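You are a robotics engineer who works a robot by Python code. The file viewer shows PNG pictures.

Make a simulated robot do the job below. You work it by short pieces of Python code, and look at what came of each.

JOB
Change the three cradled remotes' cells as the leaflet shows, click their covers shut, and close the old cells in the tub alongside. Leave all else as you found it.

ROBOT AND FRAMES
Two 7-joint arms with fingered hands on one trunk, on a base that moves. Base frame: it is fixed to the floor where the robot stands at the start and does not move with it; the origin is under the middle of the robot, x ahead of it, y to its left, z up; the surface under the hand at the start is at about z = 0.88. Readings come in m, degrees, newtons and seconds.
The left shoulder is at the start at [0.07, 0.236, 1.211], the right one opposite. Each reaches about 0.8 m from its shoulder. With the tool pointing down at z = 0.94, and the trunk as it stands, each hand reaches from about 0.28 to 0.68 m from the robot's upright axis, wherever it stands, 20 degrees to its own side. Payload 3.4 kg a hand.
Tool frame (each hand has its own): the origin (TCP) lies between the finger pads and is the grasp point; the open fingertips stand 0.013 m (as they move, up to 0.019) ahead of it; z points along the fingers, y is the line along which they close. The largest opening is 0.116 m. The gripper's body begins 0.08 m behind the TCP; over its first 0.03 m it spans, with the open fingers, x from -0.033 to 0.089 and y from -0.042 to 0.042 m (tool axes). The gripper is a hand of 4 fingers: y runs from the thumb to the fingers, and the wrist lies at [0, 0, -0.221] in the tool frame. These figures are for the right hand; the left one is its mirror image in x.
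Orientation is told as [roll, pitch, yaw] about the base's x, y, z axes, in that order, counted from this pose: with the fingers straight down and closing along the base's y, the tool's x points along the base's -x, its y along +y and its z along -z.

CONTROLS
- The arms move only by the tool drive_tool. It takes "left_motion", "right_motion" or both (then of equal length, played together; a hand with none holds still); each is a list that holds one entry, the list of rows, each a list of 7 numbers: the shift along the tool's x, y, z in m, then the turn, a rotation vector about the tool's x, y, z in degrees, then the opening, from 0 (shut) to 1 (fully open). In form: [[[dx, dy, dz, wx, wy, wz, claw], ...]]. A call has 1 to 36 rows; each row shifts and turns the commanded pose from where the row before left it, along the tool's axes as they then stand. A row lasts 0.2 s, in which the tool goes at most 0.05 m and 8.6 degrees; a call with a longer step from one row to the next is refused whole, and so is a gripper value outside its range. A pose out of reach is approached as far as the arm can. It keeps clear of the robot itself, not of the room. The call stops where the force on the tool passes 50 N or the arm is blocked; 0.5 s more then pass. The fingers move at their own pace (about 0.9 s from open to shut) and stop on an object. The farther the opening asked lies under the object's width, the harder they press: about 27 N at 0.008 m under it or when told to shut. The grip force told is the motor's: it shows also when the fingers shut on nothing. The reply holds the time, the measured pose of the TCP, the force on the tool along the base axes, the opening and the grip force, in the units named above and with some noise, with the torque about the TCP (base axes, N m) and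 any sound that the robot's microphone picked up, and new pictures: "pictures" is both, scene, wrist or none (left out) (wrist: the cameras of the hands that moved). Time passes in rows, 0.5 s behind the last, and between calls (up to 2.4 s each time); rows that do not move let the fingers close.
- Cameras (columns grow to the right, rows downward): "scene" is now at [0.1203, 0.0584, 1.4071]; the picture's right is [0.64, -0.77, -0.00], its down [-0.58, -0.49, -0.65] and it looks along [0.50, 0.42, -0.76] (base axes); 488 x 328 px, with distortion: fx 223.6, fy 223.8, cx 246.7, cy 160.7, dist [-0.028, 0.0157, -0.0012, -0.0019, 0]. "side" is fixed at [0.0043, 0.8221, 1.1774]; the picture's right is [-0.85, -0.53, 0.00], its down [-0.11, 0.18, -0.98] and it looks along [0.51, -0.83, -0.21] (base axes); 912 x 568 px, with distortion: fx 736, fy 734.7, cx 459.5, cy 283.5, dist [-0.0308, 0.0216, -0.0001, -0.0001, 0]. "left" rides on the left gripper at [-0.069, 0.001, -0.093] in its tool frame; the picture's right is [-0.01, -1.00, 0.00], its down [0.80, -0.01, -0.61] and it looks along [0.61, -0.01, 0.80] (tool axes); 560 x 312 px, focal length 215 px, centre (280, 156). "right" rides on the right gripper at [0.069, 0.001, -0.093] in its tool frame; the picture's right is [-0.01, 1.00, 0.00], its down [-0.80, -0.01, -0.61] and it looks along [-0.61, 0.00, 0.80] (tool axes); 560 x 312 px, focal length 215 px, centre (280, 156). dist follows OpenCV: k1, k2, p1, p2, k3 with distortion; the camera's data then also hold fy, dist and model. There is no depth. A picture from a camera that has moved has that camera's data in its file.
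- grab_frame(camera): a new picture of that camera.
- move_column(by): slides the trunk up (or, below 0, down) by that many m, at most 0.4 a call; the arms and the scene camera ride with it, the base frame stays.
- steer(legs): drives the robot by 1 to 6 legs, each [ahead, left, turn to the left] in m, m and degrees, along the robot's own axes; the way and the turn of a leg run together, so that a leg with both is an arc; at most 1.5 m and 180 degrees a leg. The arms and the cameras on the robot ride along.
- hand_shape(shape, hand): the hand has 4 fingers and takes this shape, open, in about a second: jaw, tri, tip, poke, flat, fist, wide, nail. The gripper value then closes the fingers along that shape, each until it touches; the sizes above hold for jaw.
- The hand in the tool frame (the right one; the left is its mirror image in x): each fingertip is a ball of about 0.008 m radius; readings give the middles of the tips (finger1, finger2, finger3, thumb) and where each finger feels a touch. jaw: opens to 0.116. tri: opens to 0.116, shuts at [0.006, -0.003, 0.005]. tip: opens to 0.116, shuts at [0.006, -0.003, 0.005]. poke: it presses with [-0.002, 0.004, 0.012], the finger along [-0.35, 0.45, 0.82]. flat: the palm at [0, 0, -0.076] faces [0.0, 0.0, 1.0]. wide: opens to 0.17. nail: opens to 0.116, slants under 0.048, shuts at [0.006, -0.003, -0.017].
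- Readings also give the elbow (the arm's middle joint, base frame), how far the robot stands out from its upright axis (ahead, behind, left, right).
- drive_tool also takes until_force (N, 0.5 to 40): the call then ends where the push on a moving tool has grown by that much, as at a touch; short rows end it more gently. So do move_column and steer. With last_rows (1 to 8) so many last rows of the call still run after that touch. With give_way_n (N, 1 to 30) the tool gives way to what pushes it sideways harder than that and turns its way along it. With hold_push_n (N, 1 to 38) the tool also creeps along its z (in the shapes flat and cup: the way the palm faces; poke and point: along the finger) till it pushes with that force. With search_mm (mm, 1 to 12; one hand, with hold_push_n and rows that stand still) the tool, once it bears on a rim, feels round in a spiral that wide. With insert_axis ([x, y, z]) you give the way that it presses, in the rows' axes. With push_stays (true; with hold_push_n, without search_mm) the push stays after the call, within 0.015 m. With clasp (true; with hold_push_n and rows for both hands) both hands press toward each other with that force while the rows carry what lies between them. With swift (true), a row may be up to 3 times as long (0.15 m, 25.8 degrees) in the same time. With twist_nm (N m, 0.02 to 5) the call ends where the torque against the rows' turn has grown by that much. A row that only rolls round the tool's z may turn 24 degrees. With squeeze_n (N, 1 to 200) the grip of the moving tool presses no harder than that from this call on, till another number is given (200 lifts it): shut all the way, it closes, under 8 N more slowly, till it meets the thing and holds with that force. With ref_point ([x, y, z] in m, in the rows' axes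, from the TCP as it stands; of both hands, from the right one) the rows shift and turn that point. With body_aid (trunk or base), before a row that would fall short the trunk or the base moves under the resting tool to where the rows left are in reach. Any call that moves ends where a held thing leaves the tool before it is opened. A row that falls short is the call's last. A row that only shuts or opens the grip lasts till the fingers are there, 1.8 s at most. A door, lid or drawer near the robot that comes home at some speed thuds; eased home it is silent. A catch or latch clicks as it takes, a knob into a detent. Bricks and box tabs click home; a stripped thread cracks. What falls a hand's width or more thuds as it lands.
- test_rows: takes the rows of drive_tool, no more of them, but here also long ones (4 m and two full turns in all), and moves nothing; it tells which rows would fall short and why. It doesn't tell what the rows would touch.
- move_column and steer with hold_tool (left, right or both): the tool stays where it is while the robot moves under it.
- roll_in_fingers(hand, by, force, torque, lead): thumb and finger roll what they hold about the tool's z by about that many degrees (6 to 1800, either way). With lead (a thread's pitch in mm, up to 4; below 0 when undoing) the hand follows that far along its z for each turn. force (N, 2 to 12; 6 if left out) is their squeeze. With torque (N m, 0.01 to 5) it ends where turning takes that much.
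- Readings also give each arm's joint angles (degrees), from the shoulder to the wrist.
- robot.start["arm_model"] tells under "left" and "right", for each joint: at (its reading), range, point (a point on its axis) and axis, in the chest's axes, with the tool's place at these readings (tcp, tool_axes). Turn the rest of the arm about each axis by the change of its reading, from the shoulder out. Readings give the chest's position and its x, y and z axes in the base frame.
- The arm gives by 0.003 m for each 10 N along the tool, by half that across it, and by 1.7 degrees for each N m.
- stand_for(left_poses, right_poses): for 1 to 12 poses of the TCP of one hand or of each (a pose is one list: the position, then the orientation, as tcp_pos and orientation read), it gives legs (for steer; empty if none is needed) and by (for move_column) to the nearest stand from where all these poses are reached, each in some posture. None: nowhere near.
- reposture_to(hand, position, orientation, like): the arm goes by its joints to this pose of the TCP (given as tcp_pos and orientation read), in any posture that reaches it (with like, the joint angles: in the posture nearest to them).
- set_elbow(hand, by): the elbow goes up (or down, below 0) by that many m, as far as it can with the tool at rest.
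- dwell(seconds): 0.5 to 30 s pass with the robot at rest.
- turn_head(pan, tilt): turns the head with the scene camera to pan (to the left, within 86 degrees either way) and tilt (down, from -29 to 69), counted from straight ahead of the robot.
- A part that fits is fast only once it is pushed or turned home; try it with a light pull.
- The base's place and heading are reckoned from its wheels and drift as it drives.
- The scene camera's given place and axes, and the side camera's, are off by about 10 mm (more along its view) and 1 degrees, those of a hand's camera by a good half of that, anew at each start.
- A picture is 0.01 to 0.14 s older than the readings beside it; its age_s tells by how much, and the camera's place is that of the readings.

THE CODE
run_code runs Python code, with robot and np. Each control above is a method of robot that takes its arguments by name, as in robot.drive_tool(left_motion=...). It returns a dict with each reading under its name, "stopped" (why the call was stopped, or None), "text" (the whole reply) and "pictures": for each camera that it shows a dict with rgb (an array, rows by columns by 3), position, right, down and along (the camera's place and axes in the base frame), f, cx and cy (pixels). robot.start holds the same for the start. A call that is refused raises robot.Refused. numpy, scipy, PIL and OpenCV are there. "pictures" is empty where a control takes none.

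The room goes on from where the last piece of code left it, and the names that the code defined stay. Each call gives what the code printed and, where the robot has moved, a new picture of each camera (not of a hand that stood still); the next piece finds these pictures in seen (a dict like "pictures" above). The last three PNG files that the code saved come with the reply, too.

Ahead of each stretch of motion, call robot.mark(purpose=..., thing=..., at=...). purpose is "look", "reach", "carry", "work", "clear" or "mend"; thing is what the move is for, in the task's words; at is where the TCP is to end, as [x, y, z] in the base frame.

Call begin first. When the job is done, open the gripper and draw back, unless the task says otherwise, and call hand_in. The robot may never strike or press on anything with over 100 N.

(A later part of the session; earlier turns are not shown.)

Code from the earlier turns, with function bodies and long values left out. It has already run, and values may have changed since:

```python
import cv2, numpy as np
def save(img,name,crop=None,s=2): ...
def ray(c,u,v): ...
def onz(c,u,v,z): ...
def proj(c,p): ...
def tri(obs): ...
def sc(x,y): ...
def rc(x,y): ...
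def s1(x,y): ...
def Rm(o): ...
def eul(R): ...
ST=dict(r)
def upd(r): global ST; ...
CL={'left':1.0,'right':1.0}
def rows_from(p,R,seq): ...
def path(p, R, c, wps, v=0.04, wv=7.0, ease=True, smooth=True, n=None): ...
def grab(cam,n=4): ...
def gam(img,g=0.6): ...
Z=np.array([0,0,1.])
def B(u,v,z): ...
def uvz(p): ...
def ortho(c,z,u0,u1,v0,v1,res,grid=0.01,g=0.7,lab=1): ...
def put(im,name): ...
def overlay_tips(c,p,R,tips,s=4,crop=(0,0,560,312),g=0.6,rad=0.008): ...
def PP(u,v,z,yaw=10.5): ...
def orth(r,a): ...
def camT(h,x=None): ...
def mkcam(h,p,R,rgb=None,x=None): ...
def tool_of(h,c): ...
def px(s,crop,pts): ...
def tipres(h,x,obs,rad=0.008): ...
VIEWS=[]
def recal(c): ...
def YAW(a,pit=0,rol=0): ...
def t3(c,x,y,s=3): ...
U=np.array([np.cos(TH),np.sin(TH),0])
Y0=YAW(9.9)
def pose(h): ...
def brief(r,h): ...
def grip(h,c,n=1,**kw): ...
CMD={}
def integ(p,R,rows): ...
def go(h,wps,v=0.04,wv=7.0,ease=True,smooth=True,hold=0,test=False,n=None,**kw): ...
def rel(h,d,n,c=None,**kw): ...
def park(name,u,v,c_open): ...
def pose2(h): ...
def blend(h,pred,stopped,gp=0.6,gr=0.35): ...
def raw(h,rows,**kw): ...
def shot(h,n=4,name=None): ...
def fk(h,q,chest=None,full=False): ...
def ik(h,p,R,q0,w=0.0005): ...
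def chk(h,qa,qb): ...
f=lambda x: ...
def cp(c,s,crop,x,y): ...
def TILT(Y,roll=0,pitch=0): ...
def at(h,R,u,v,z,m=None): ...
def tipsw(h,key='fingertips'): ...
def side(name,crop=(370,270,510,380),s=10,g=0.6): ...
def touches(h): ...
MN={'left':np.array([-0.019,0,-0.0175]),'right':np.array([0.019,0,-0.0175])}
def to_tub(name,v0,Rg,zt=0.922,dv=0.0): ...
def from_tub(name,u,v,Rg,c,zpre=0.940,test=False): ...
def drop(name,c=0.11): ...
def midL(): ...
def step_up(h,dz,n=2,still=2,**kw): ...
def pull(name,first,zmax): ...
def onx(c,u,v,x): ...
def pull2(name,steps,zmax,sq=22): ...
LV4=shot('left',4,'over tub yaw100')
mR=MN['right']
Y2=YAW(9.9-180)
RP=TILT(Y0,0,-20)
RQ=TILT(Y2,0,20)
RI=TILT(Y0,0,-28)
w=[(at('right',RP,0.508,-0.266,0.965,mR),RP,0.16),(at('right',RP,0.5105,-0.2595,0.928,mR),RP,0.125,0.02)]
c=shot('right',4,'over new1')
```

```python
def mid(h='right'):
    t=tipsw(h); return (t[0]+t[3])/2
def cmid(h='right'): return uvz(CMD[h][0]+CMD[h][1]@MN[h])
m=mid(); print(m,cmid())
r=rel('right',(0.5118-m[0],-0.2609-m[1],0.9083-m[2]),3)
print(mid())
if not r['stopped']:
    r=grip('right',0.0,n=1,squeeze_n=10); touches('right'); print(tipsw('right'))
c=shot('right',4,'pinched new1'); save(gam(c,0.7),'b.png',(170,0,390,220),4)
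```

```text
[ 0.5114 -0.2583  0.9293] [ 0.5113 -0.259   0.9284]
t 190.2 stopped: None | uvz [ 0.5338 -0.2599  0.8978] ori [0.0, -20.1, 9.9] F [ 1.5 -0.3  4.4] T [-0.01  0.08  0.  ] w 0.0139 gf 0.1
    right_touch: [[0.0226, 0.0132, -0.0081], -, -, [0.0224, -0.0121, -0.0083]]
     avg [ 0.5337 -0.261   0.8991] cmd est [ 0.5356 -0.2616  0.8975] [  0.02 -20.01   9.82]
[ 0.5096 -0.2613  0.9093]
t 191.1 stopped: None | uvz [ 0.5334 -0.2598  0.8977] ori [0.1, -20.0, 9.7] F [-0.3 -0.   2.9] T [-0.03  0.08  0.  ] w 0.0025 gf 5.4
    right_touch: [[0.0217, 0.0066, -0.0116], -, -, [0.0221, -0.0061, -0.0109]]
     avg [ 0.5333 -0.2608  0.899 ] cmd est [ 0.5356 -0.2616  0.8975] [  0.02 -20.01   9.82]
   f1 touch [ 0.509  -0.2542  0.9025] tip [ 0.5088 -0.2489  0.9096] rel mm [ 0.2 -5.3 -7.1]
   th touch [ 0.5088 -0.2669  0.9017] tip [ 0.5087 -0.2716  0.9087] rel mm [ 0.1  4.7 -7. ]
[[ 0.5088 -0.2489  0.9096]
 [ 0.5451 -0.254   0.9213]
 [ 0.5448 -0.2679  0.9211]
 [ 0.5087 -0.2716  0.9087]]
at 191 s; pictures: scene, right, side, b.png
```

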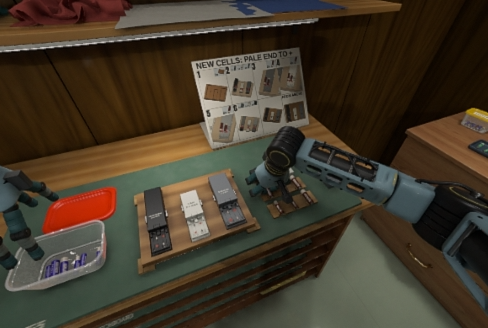

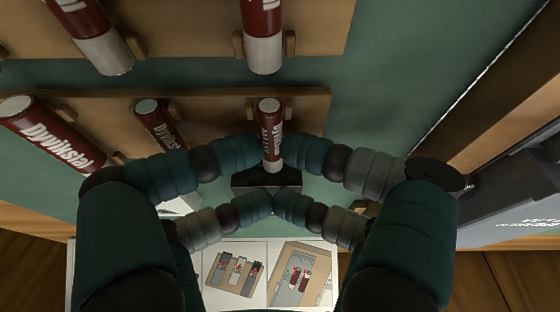

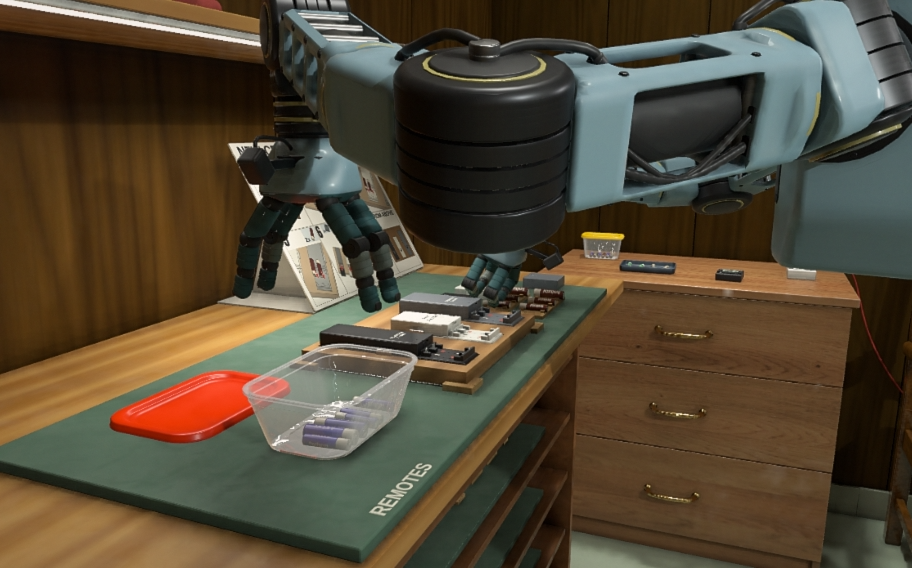

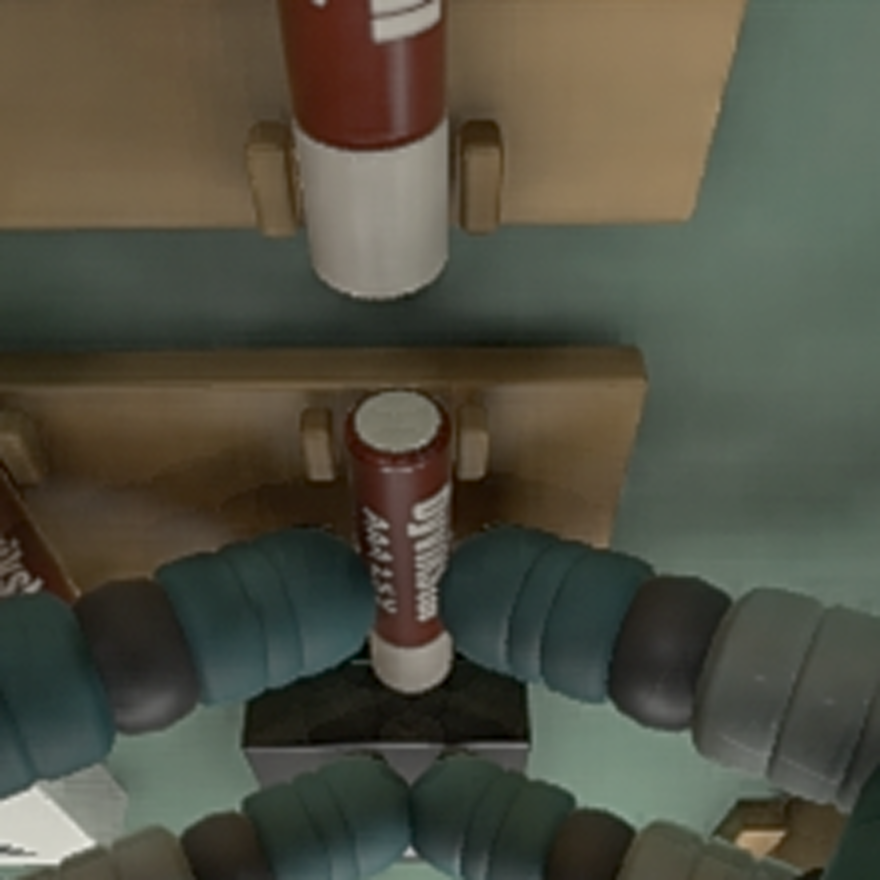

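```python
PN1=c
def carry(name,u,v,Rpick,Rins,zpre=0.945,turn=False,test=False):
    p=cmid()
    if not test: robot.mark(purpose='carry',thing=name,at=at('right',Rins,u,v,0.928,mR).tolist())
    w=[(at('right',Rpick,p[0],p[1],p[2]+0.018,mR),Rpick,0,0.008),(at('right',Rpick,p[0],p[1]+0.004,0.955,mR),Rpick,0,0.025)]
    if turn:
        Rm_=TILT(YAW(-80),0,0)
        w+=[(at('right',Rm_,0.46,(p[1]+v)/2,0.985,mR),Rm_,0),(at('right',Rins,u,v-0.006,0.968,mR),Rins,0)]
    else:
        w+=[(at('right',Rpick,p[0]-0.012,p[1]+0.045,0.972,mR),Rpick,0),(at('right',Rins,u,v-0.025,0.970,mR),Rins,0)]
    w+=[(at('right',Rins,u,v,0.958,mR),Rins,0,0.025),(at('right',Rins,u,v,zpre,mR),Rins,0,0.012)]
    return go('right',w,v=0.042,wv=8.3,test=test)
carry('x',0.4626,0.0357,RP,RI,test=True)
r=carry('new AAA cell, black remote right slot',0.4626,0.0357,RP,RI,zpre=0.943)
touches('right'); print(mid())
c=shot('right',4,'new1 over slot'); save(gam(c,0.6),'b.png',(170,0,390,220),4)
put(ortho(c,0.9235,0.425,0.505,0.0,0.08,0.0001,0.005,0.55,2),'a.png')
```

```text
14 rows every row is in reach
right fingertips at the last pose, as now bent (base frame): [[0.445, 0.126, 0.944], [0.48, 0.127, 0.961], [0.482, 0.113, 0.961], [0.45, 0.103, 0.943]]
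t 194.3 stopped: None | uvz [0.4851 0.0351 0.9368] ori [0.0, -27.8, 9.9] F [-0.3 -0.2 -0.7] T [-0.03 -0.    0.01] w 0.0 gf 4.3
    right_touch: [[0.0216, 0.0062, -0.0097], -, -, [0.0217, -0.0035, -0.0101]]
     avg [0.4852 0.0349 0.9364] cmd est [0.4859 0.0351 0.9364] [  0.   -27.91   9.89]
   f1 touch [0.4616 0.0411 0.9349] tip [0.46   0.044  0.9436] rel mm [ 1.6 -2.9 -8.6]
   th touch [0.4613 0.0314 0.9352] tip [0.4603 0.0269 0.9439] rel mm [ 1.   4.5 -8.6]
[0.4601 0.0354 0.9437]
at 194 s; pictures: scene, right, side, b.png, a.png
```

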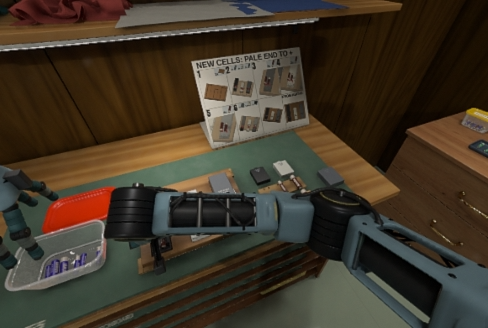

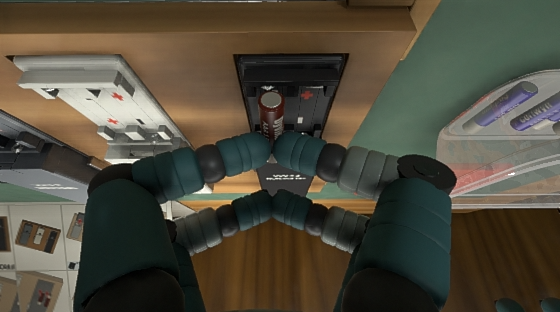

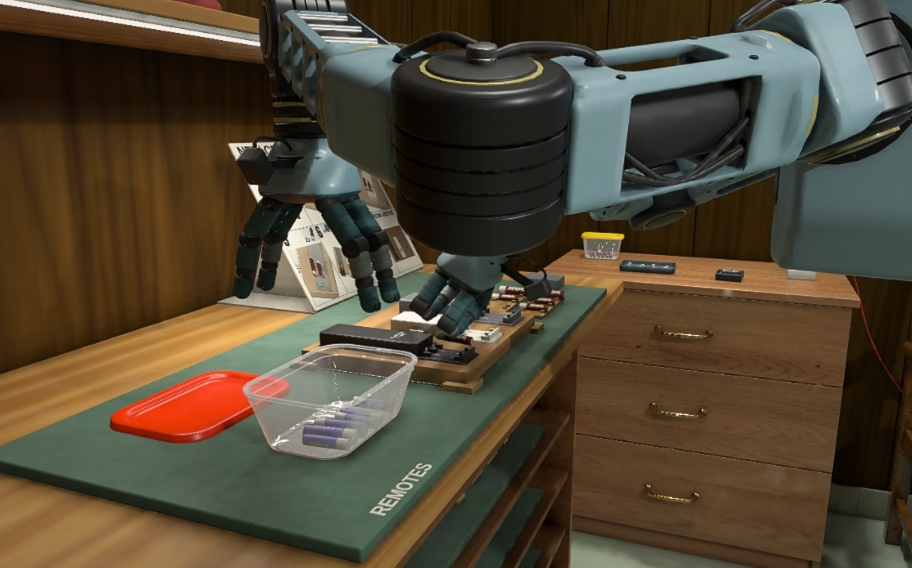

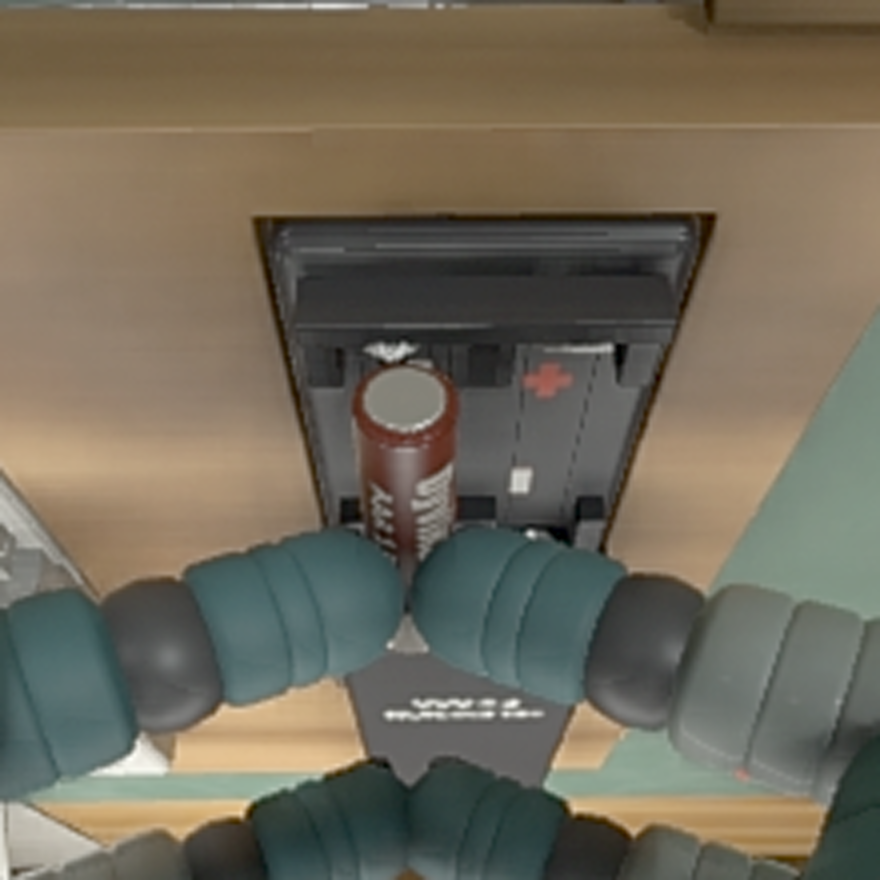

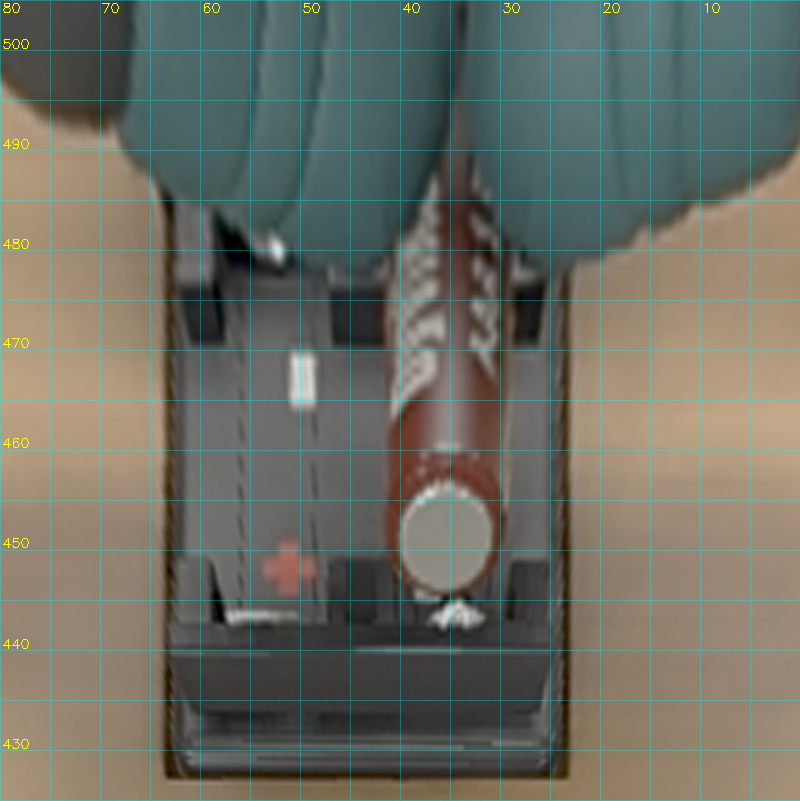

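```python
def fit_disc(c,x0,y0,r=16,thr=None,show=None):
    # grey end disc: low saturation blob around (x0,y0); returns centre, width, height in px
    s=8; x1,y1=int(x0-r),int(y0-r)
    im=cv2.resize(c['rgb'][y1:y1+2*r+1,x1:x1+2*r+1].astype(np.float32),None,fx=s,fy=s,interpolation=cv2.INTER_CUBIC)
    g=im[...,1]; cx,cy=int((x0-x1+0.5)*s),int((y0-y1+0.5)*s)
    gi=np.median(g[cy-12:cy+12,cx-12:cx+12]); pts=[]
    for a in np.linspace(0,2*np.pi,72,endpoint=False):
        t=np.arange(0,r*s-4); xs=(cx+t*np.cos(a)).astype(np.float32); ys=(cy+t*np.sin(a)).astype(np.float32)
        pr=cv2.remap(g,xs[None],ys[None],cv2.INTER_LINEAR)[0]
        k=np.argmax(pr<gi*0.66)
        if k>0: pts.append((xs[k],ys[k]))
    pts=np.array(pts,np.float32); e=cv2.fitEllipse(pts)
    for _ in range(3):
        (ex,ey),(a,b),an=e; an=np.radians(an); q=(pts-[ex,ey])@np.array([[np.cos(an),-np.sin(an)],[np.sin(an),np.cos(an)]])
        d=np.abs(np.hypot(q[:,0]/(a/2),q[:,1]/(b/2))-1); e=cv2.fitEllipse(pts[d<=np.percentile(d,85)])
    (ex,ey),(a,b),an=e; an=np.radians(an)
    wx=np.hypot(a*np.cos(an),b*np.sin(an))/s; wy=np.hypot(a*np.sin(an),b*np.cos(an))/s
    if show:
        o=gam({'rgb':np.clip(im,0,255).astype(np.uint8)},0.6).copy(); cv2.ellipse(o,e,(0,255,255),1); show.append(o)
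    return (ex+0.5)/s-0.5+x1,(ey+0.5)/s-0.5+y1,wx,wy
N1=[v for v in VIEWS if v['name']=='over new1'][0]; H1=c
sh=[np.zeros((264,4,3),np.uint8)]
d0=fit_disc(N1,263.5,69.5,show=sh); d1=fit_disc(PN1,269.3,104.8,show=sh); d2=fit_disc(H1,270.7,99.5,show=sh)
put(cv2.resize(np.hstack(sh),None,fx=1.5,fy=1.5),'a.png')
print(d0,d1,d2)
P,e=tri([(N1,d0[0],d0[1]),(PN1,d1[0],d1[1])]); print(uvz(P),e)
for cc,d in ((N1,d0),(PN1,d1),(H1,d2)):
    for D in (0.0080,0.0082,0.0084):
        dep=cc['f']*D/d[2]; o,dr=ray(cc,d[0],d[1]); Pq=o+dr*dep/(dr@cc['along']); print(D,uvz(Pq),round(dep,4),end=' | ')
    print()
print(H1['f'],uvz(H1['position']))
```

```text
(263.32166862487793, 69.05276107788086, np.float64(18.883194766835775), np.float64(11.835448070176543)) (268.83252334594727, 104.94428825378418, np.float64(21.15652896393031), np.float64(15.166105892281282)) (270.73190689086914, 99.53081321716309, np.float64(20.659650391925172), np.float64(16.200962099535666))
[ 0.4901 -0.2607  0.9025] [0.0003, 0.0003]
0.008 [ 0.4895 -0.2609  0.9034] 0.091 | 0.0082 [ 0.4909 -0.261   0.9014] 0.0933 | 0.0084 [ 0.4923 -0.2612  0.8994] 0.0956 | 
0.008 [ 0.4886 -0.2603  0.9039] 0.0812 | 0.0082 [ 0.4901 -0.2604  0.9024] 0.0833 | 0.0084 [ 0.4915 -0.2605  0.9009] 0.0853 | 
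0.008 [0.441  0.036  0.9321] 0.0832 | 0.0082 [0.4426 0.0359 0.9307] 0.0853 | 0.0084 [0.4443 0.0358 0.9293] 0.0873 | 
214.8 [0.3751 0.0389 0.9873]
at 194 s; pictures: a.png
```

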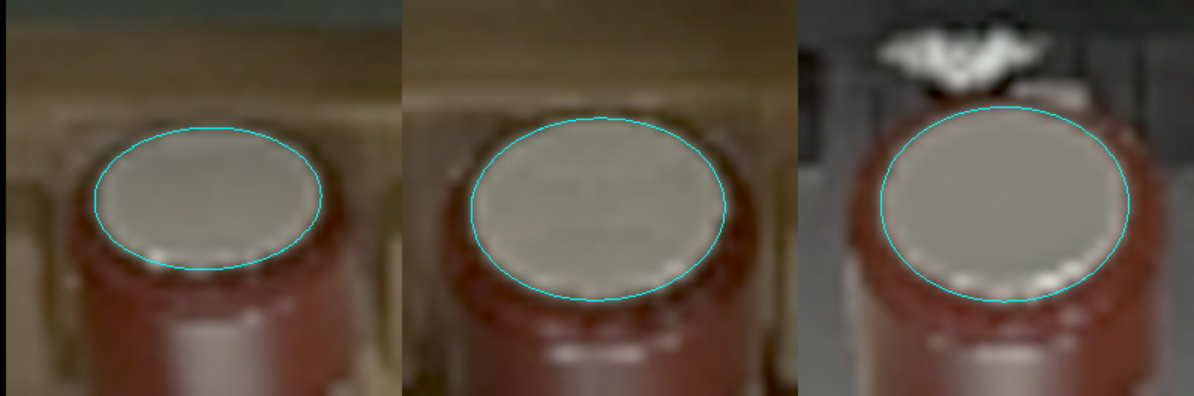

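```python
ims=[ortho(cc,0.9235,0.43,0.505,-0.075,-0.015,0.00011,0.005,0.9,2) for cc in (H1,VIEWS[54],VIEWS[47])]
put(np.hstack(ims),'a.png')
ims=[ortho(cc,0.9235,0.43,0.505,0.015,0.075,0.00011,0.005,0.5,2) for cc in (VIEWS[23],VIEWS[37],VIEWS[40])]
put(np.hstack(ims),'b.png')
```

```text
at 194 s; pictures: a.png, b.png
```

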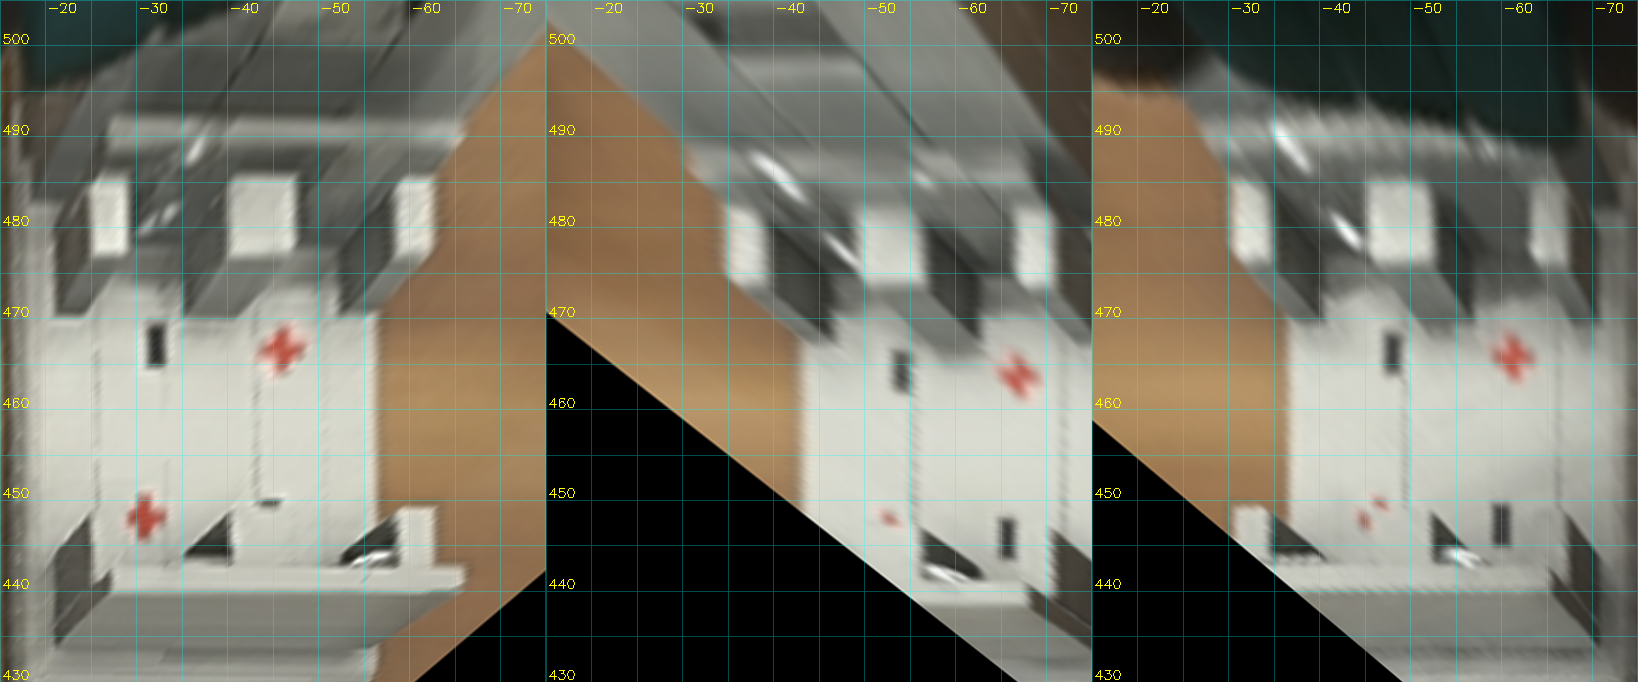

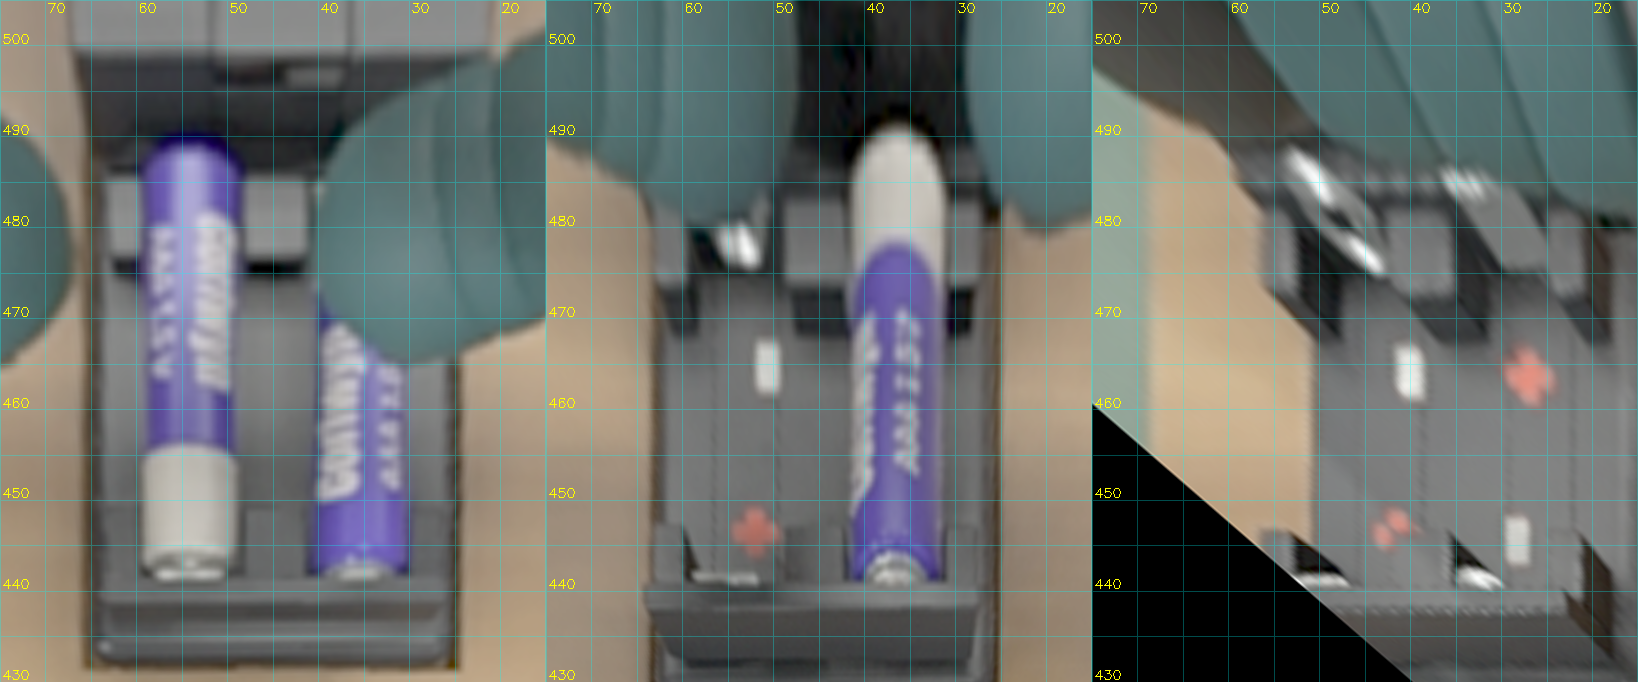

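```python
DAAA=0.00815
def endpos(c,d,D=DAAA):
    dep=c['f']*D/d[2]; o,dr=ray(c,d[0],d[1]); return uvz(o+dr*dep/(dr@c['along']))
def steps(h,ds,c=None,still=0,**kw):
    p,R=CMD[h]; cc=CL[h] if c is None else c
    return raw(h,[[*(R.T@B(*d)),0,0,0,cc] for d in ds]+[[0,0,0,0,0,0,cc]]*still,**kw)
def look(name,z=0.9235,v0=0.044,g=0.55):
    c=shot('right',4,name); save(gam(c,g),'b.png',(170,0,390,220),4)
    put(ortho(c,z,0.425,0.505,v0-0.04,v0+0.04,0.0001,0.005,g,2),'a.png'); return c
r=steps('right',[(0.002,-0.0013,-0.0005),(0,0,-0.002),(0,0,-0.0025),(0,0,-0.0025)])
touches('right'); print(mid())
c=look('new1 lowered')
```

```text
t 195.6 stopped: None | uvz [0.4866 0.0327 0.9284] ori [0.1, -27.8, 9.9] F [ 0.3  0.2 -0.5] T [-0.01  0.04  0.01] w 0.0 gf 4.3
    right_touch: [[0.0231, 0.006, -0.0101], -, -, [0.0232, -0.0038, -0.0104]]
     avg [0.487  0.0334 0.9287] cmd est [0.4876 0.0336 0.9288] [  0.05 -27.85   9.88]
   f1 touch [0.4618 0.0394 0.9269] tip [0.4617 0.0425 0.9359] rel mm [ 0.1 -3.1 -9. ]
   th touch [0.4616 0.0296 0.9271] tip [0.4621 0.0254 0.9361] rel mm [-0.4  4.2 -9. ]
[0.4619 0.0339 0.936 ]
at 196 s; pictures: scene, right, side, b.png, a.png
```

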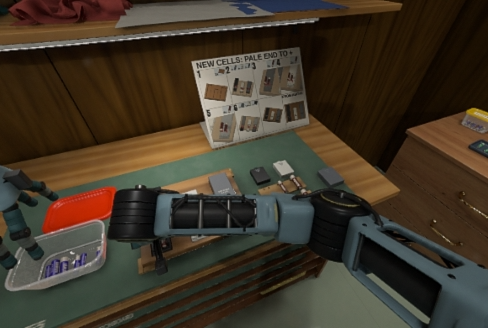

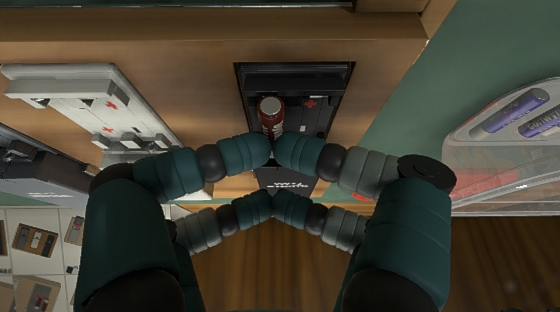

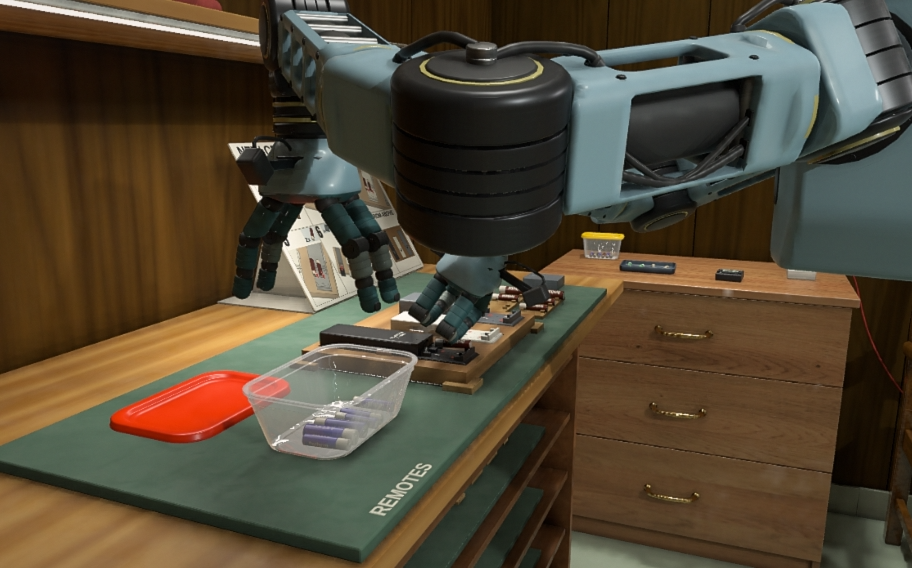

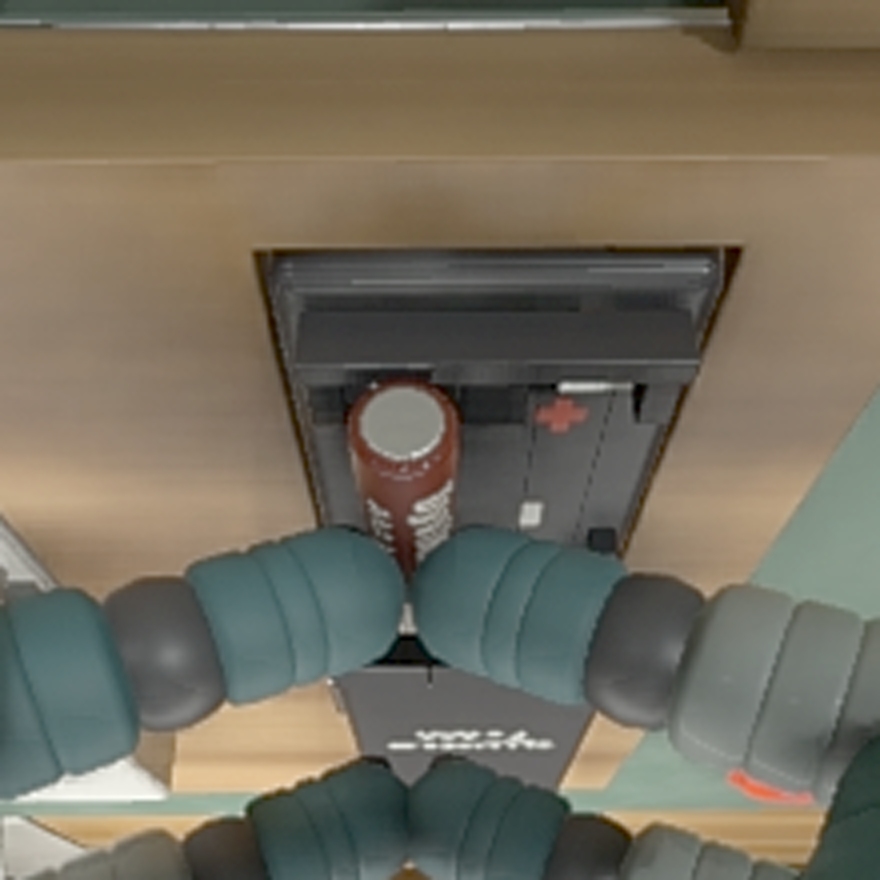

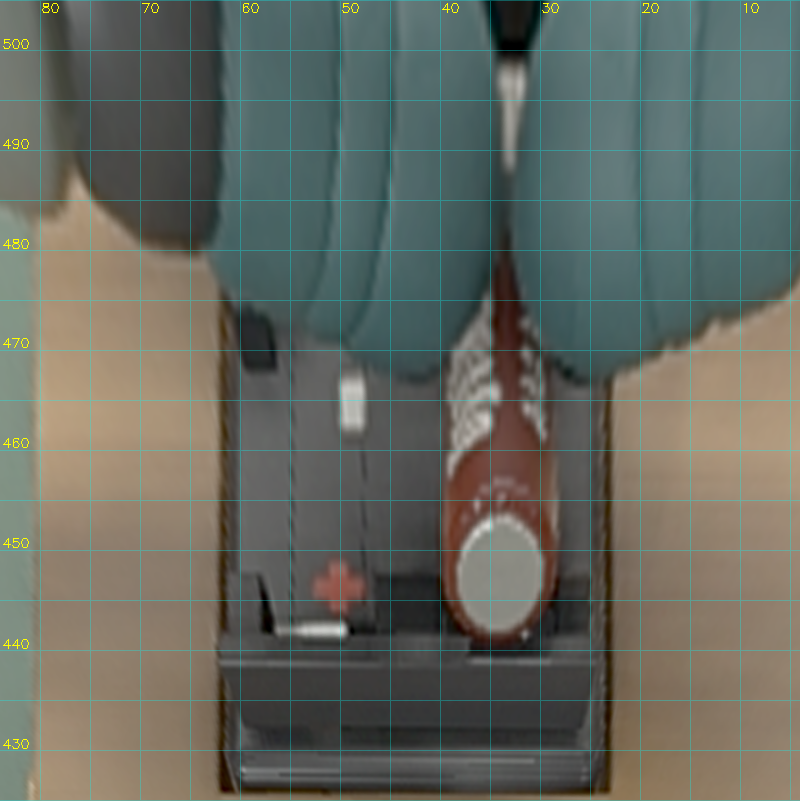

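```python
d=fit_disc(c,270,105); print(d,endpos(c,d),uvz(c['position']))
def tilt_of(c,d):
    o,dr=ray(c,d[0],d[1]); dr=dr/np.linalg.norm(dr); dep=np.degrees(np.arctan2(-dr[2],abs(dr@U)))
    return np.degrees(np.arccos(min(1,d[3]/d[2]*(dr@c['along']))))-dep   # + : near end lower
print(tilt_of(c,d),tilt_of(H1,d2),tilt_of(PN1,d1),tilt_of(N1,d0))
save(gam(c,0.5),'a.png',(235,75,315,135),13)
```

```text
(270.2356472015381, 105.6203441619873, np.float64(21.016798000813633), np.float64(18.424029033206914)) [0.4438 0.0343 0.9264] [0.3769 0.0373 0.9796]
-7.05439055015967 0.6837385398686067 -0.6365399436327053 -0.5243000361597723
at 196 s; pictures: a.png
```

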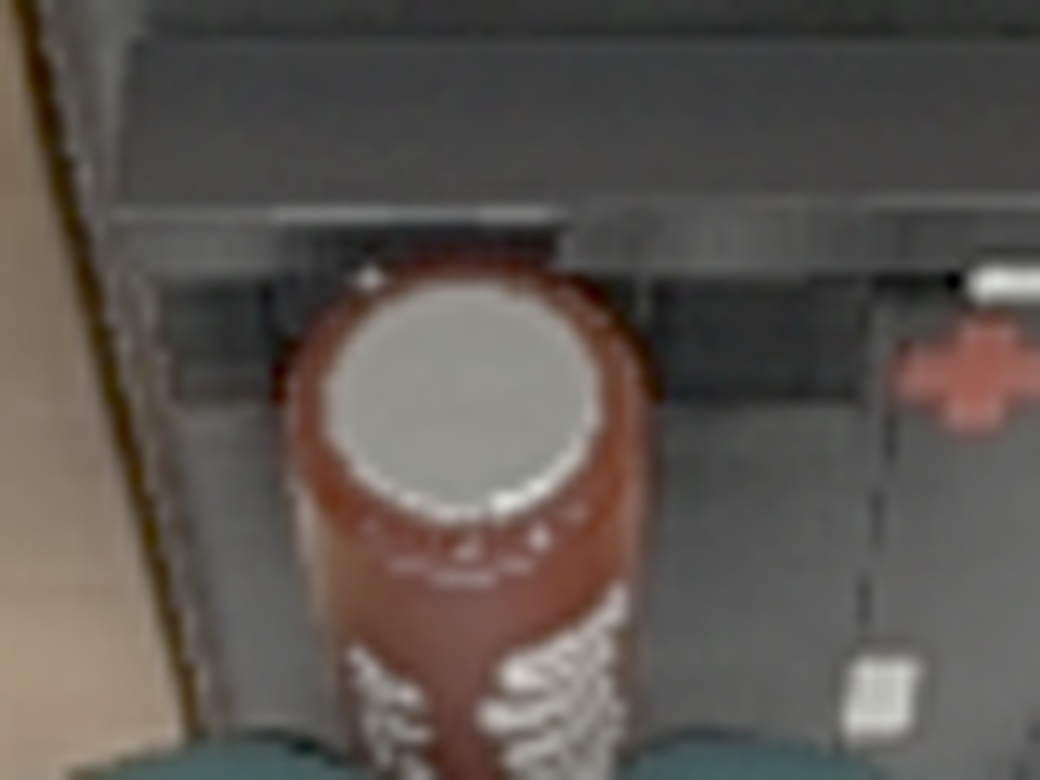

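```python
DAAA=0.00795
r=steps('right',[(0.002,0,0),(0,0,-0.001),(0,0,-0.002)])
touches('right'); print(mid())
c=look('new1 lowered 2')
```

```text
t 196.6 stopped: None | uvz [0.4896 0.0349 0.9249] ori [0.0, -27.8, 9.9] F [ 0.2 -0.  -0.8] T [0.02 0.03 0.01] w 0.0 gf 4.7
    right_touch: [[0.0224, 0.0064, -0.0094], -, -, [0.0224, -0.0045, -0.0097]]
     avg [0.4893 0.0346 0.9251] cmd est [0.4894 0.034  0.9255] [  0.05 -27.8    9.88]
   f1 touch [0.465 0.041 0.923] tip [0.464  0.0437 0.9323] rel mm [ 1.  -2.7 -9.3]
   th touch [0.4649 0.0301 0.9233] tip [0.4643 0.0266 0.9326] rel mm [ 0.6  3.5 -9.3]
[0.4642 0.0351 0.9325]
at 197 s; pictures: scene, right, side, b.png, a.png
```

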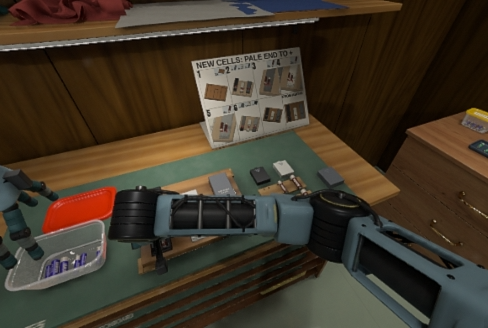

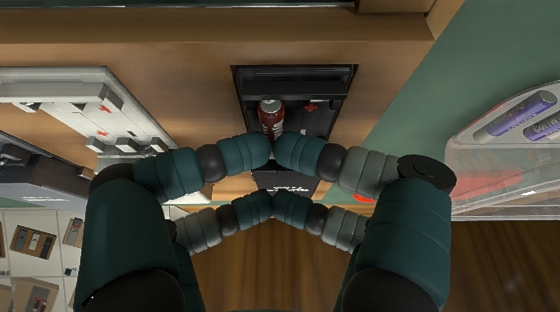

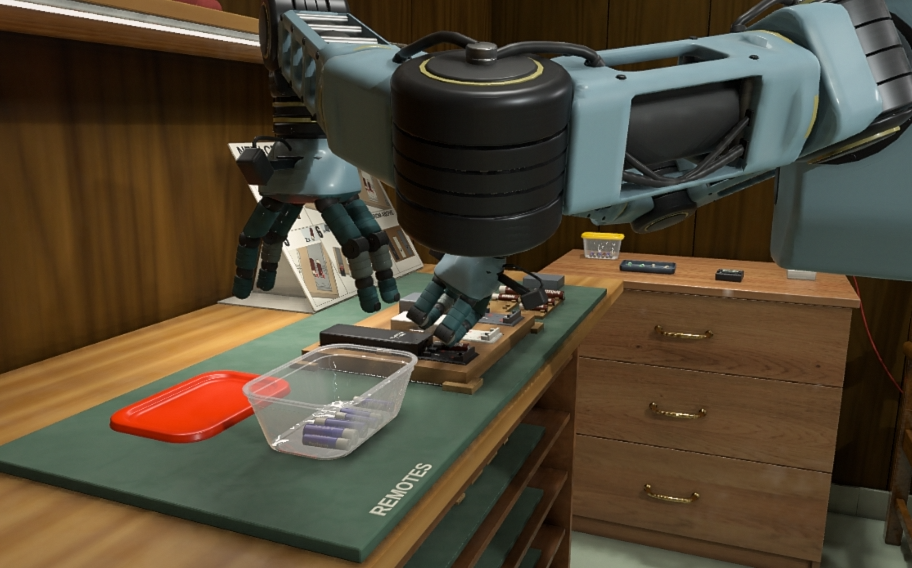

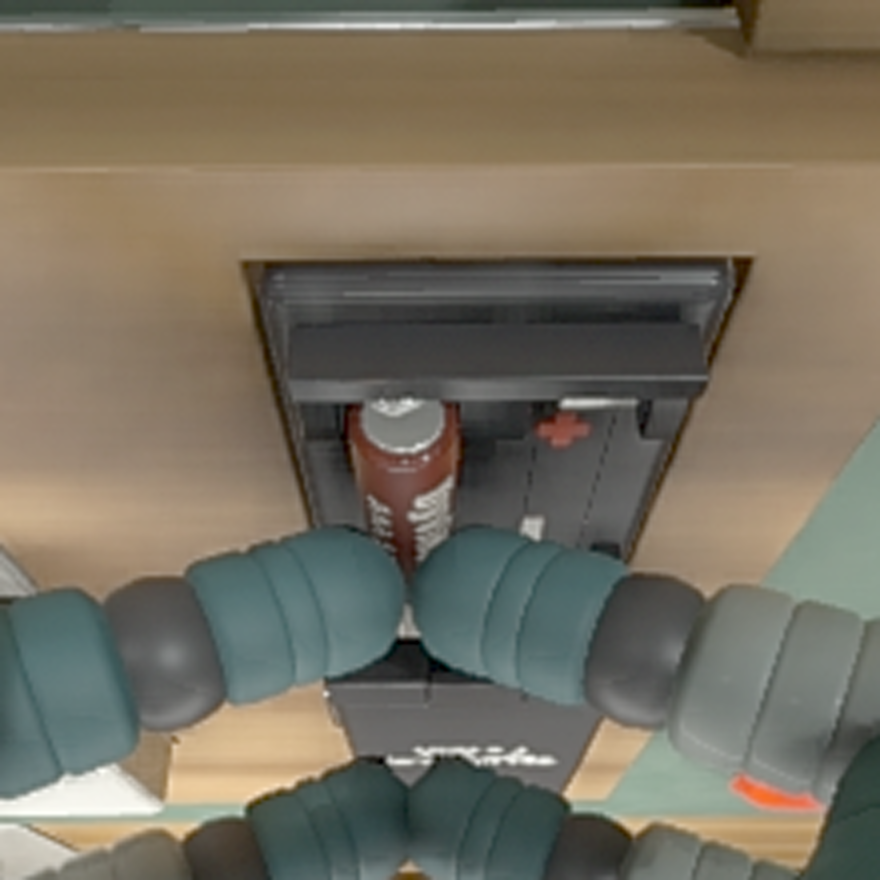

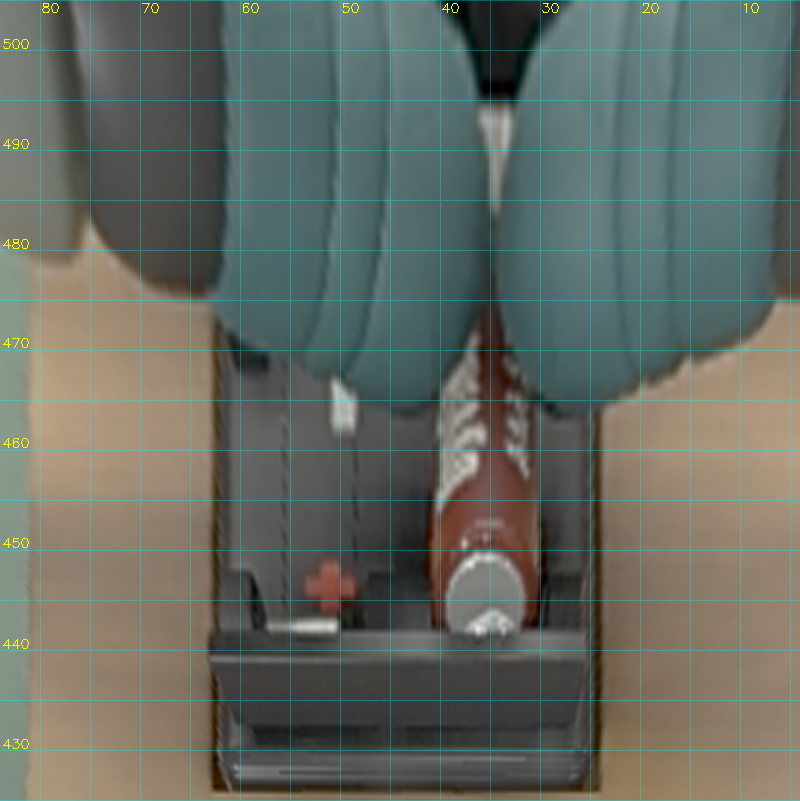

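```python
robot.mark(purpose='work',thing='new AAA cell, black remote right slot',at=(CMD['right'][0]-0.005*Z).tolist())
r=steps('right',[(0,0,-0.0015)]*3)
touches('right'); print(mid())
c=look('new1 pressed')
```

```text
t 197.7 stopped: None | uvz [0.4891 0.0343 0.9218] ori [0.0, -27.7, 9.8] F [ 0.1 -0.4  7.2] T [0.01 0.18 0.02] w 0.0 gf 10.1
    right_touch: [[0.0222, 0.0069, -0.0101], -, -, [0.0216, -0.004, -0.01]]
    heard: snap
     avg [0.4893 0.0338 0.9227] cmd est [0.4894 0.034  0.921 ] [  0.05 -27.8    9.88]
   f1 touch [0.4649 0.0407 0.9214] tip [0.4641 0.0429 0.9299] rel mm [ 0.9 -2.2 -8.6]
   th touch [0.4655 0.0298 0.9215] tip [0.4644 0.0258 0.9302] rel mm [ 1.2  4.  -8.7]
[0.4642 0.0343 0.9301]
at 198 s; pictures: scene, side, b.png, a.png
```

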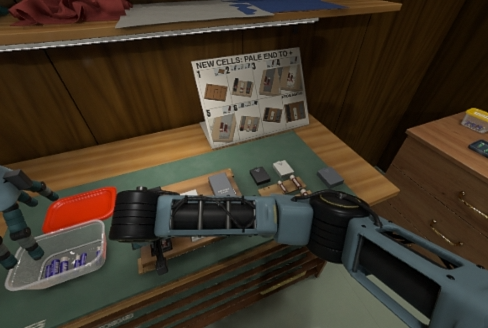

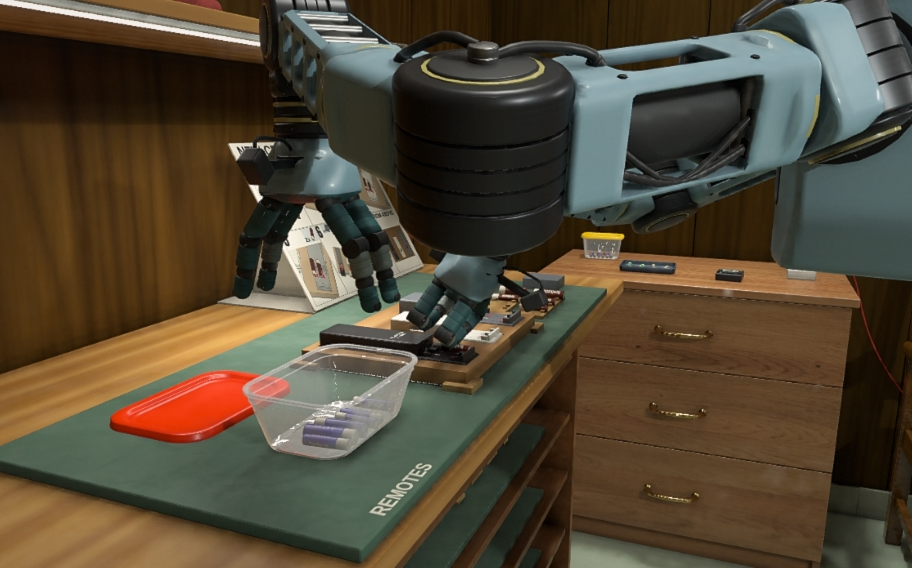

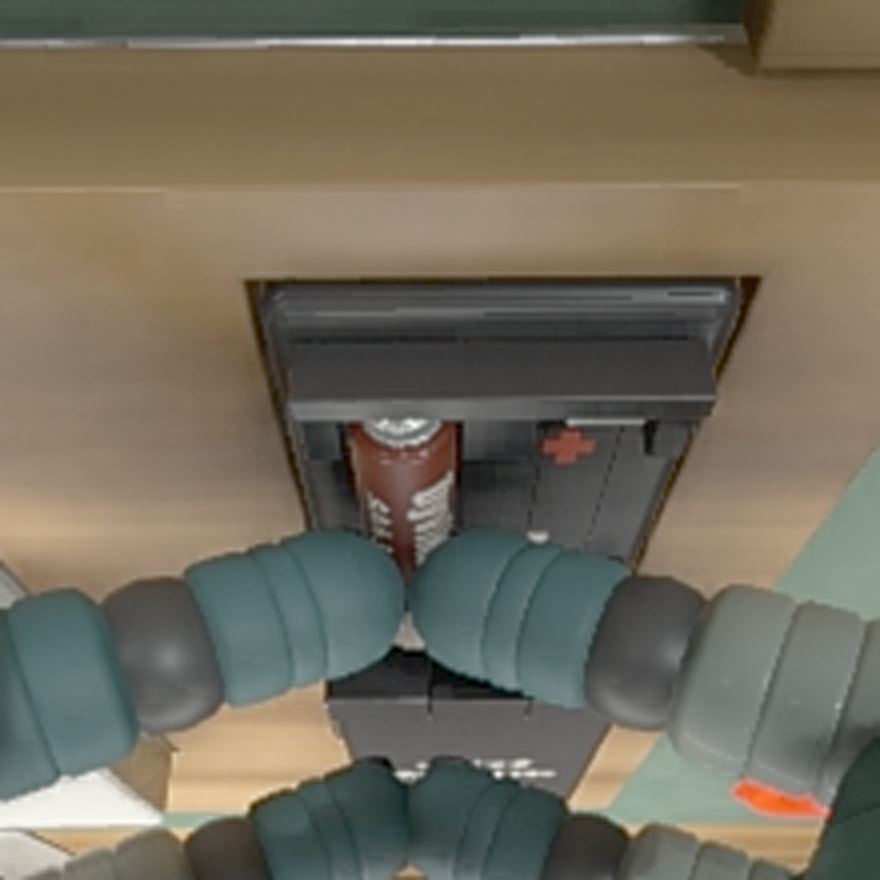

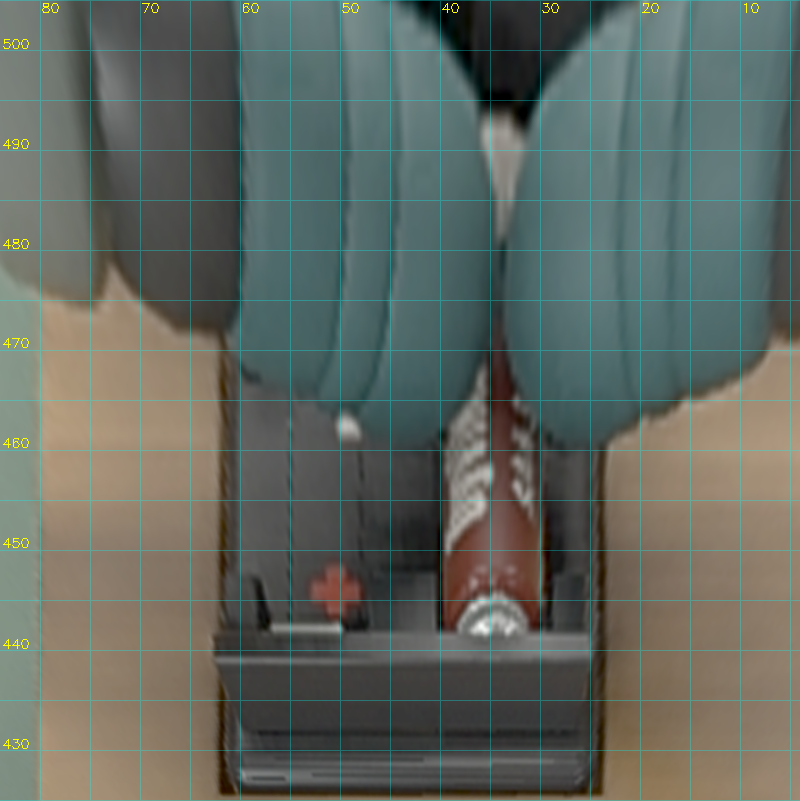

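```python
def meanF(h='right'):
    l=[l for l in ST['text'].split('\n') if l.startswith(h+'_mean')]
    return uvz(eval(l[0].split(':')[1])).round(2) if l else None
r=steps('right',[(0,0,0.004)],still=3); print(meanF()); touches('right'); print(mid())
c=look('new1 pulled')
```

```text
t 199.2 stopped: None | uvz [0.4877 0.0335 0.9238] ori [-0.2, -28.2, 10.1] F [-1.5 -1.6 -1.4] T [-0.02 -0.04  0.03] w 0.0 gf 9.9
    right_touch: [[0.0228, 0.006, -0.01], -, -, [0.0219, -0.0042, -0.0084]]
     avg [0.4891 0.0338 0.9243] cmd est [0.4894 0.034  0.925 ] [  0.05 -27.8    9.88]
[-0.85 -1.84 -1.7 ]
   f1 touch [0.4643 0.0398 0.9223] tip [0.4643 0.0423 0.9307] rel mm [-0.  -2.5 -8.4]
   th touch [0.4658 0.0296 0.9214] tip [0.4645 0.0251 0.9308] rel mm [ 1.3  4.5 -9.4]
[0.4644 0.0337 0.9307]
at 199 s; pictures: scene, side, b.png, a.png
```

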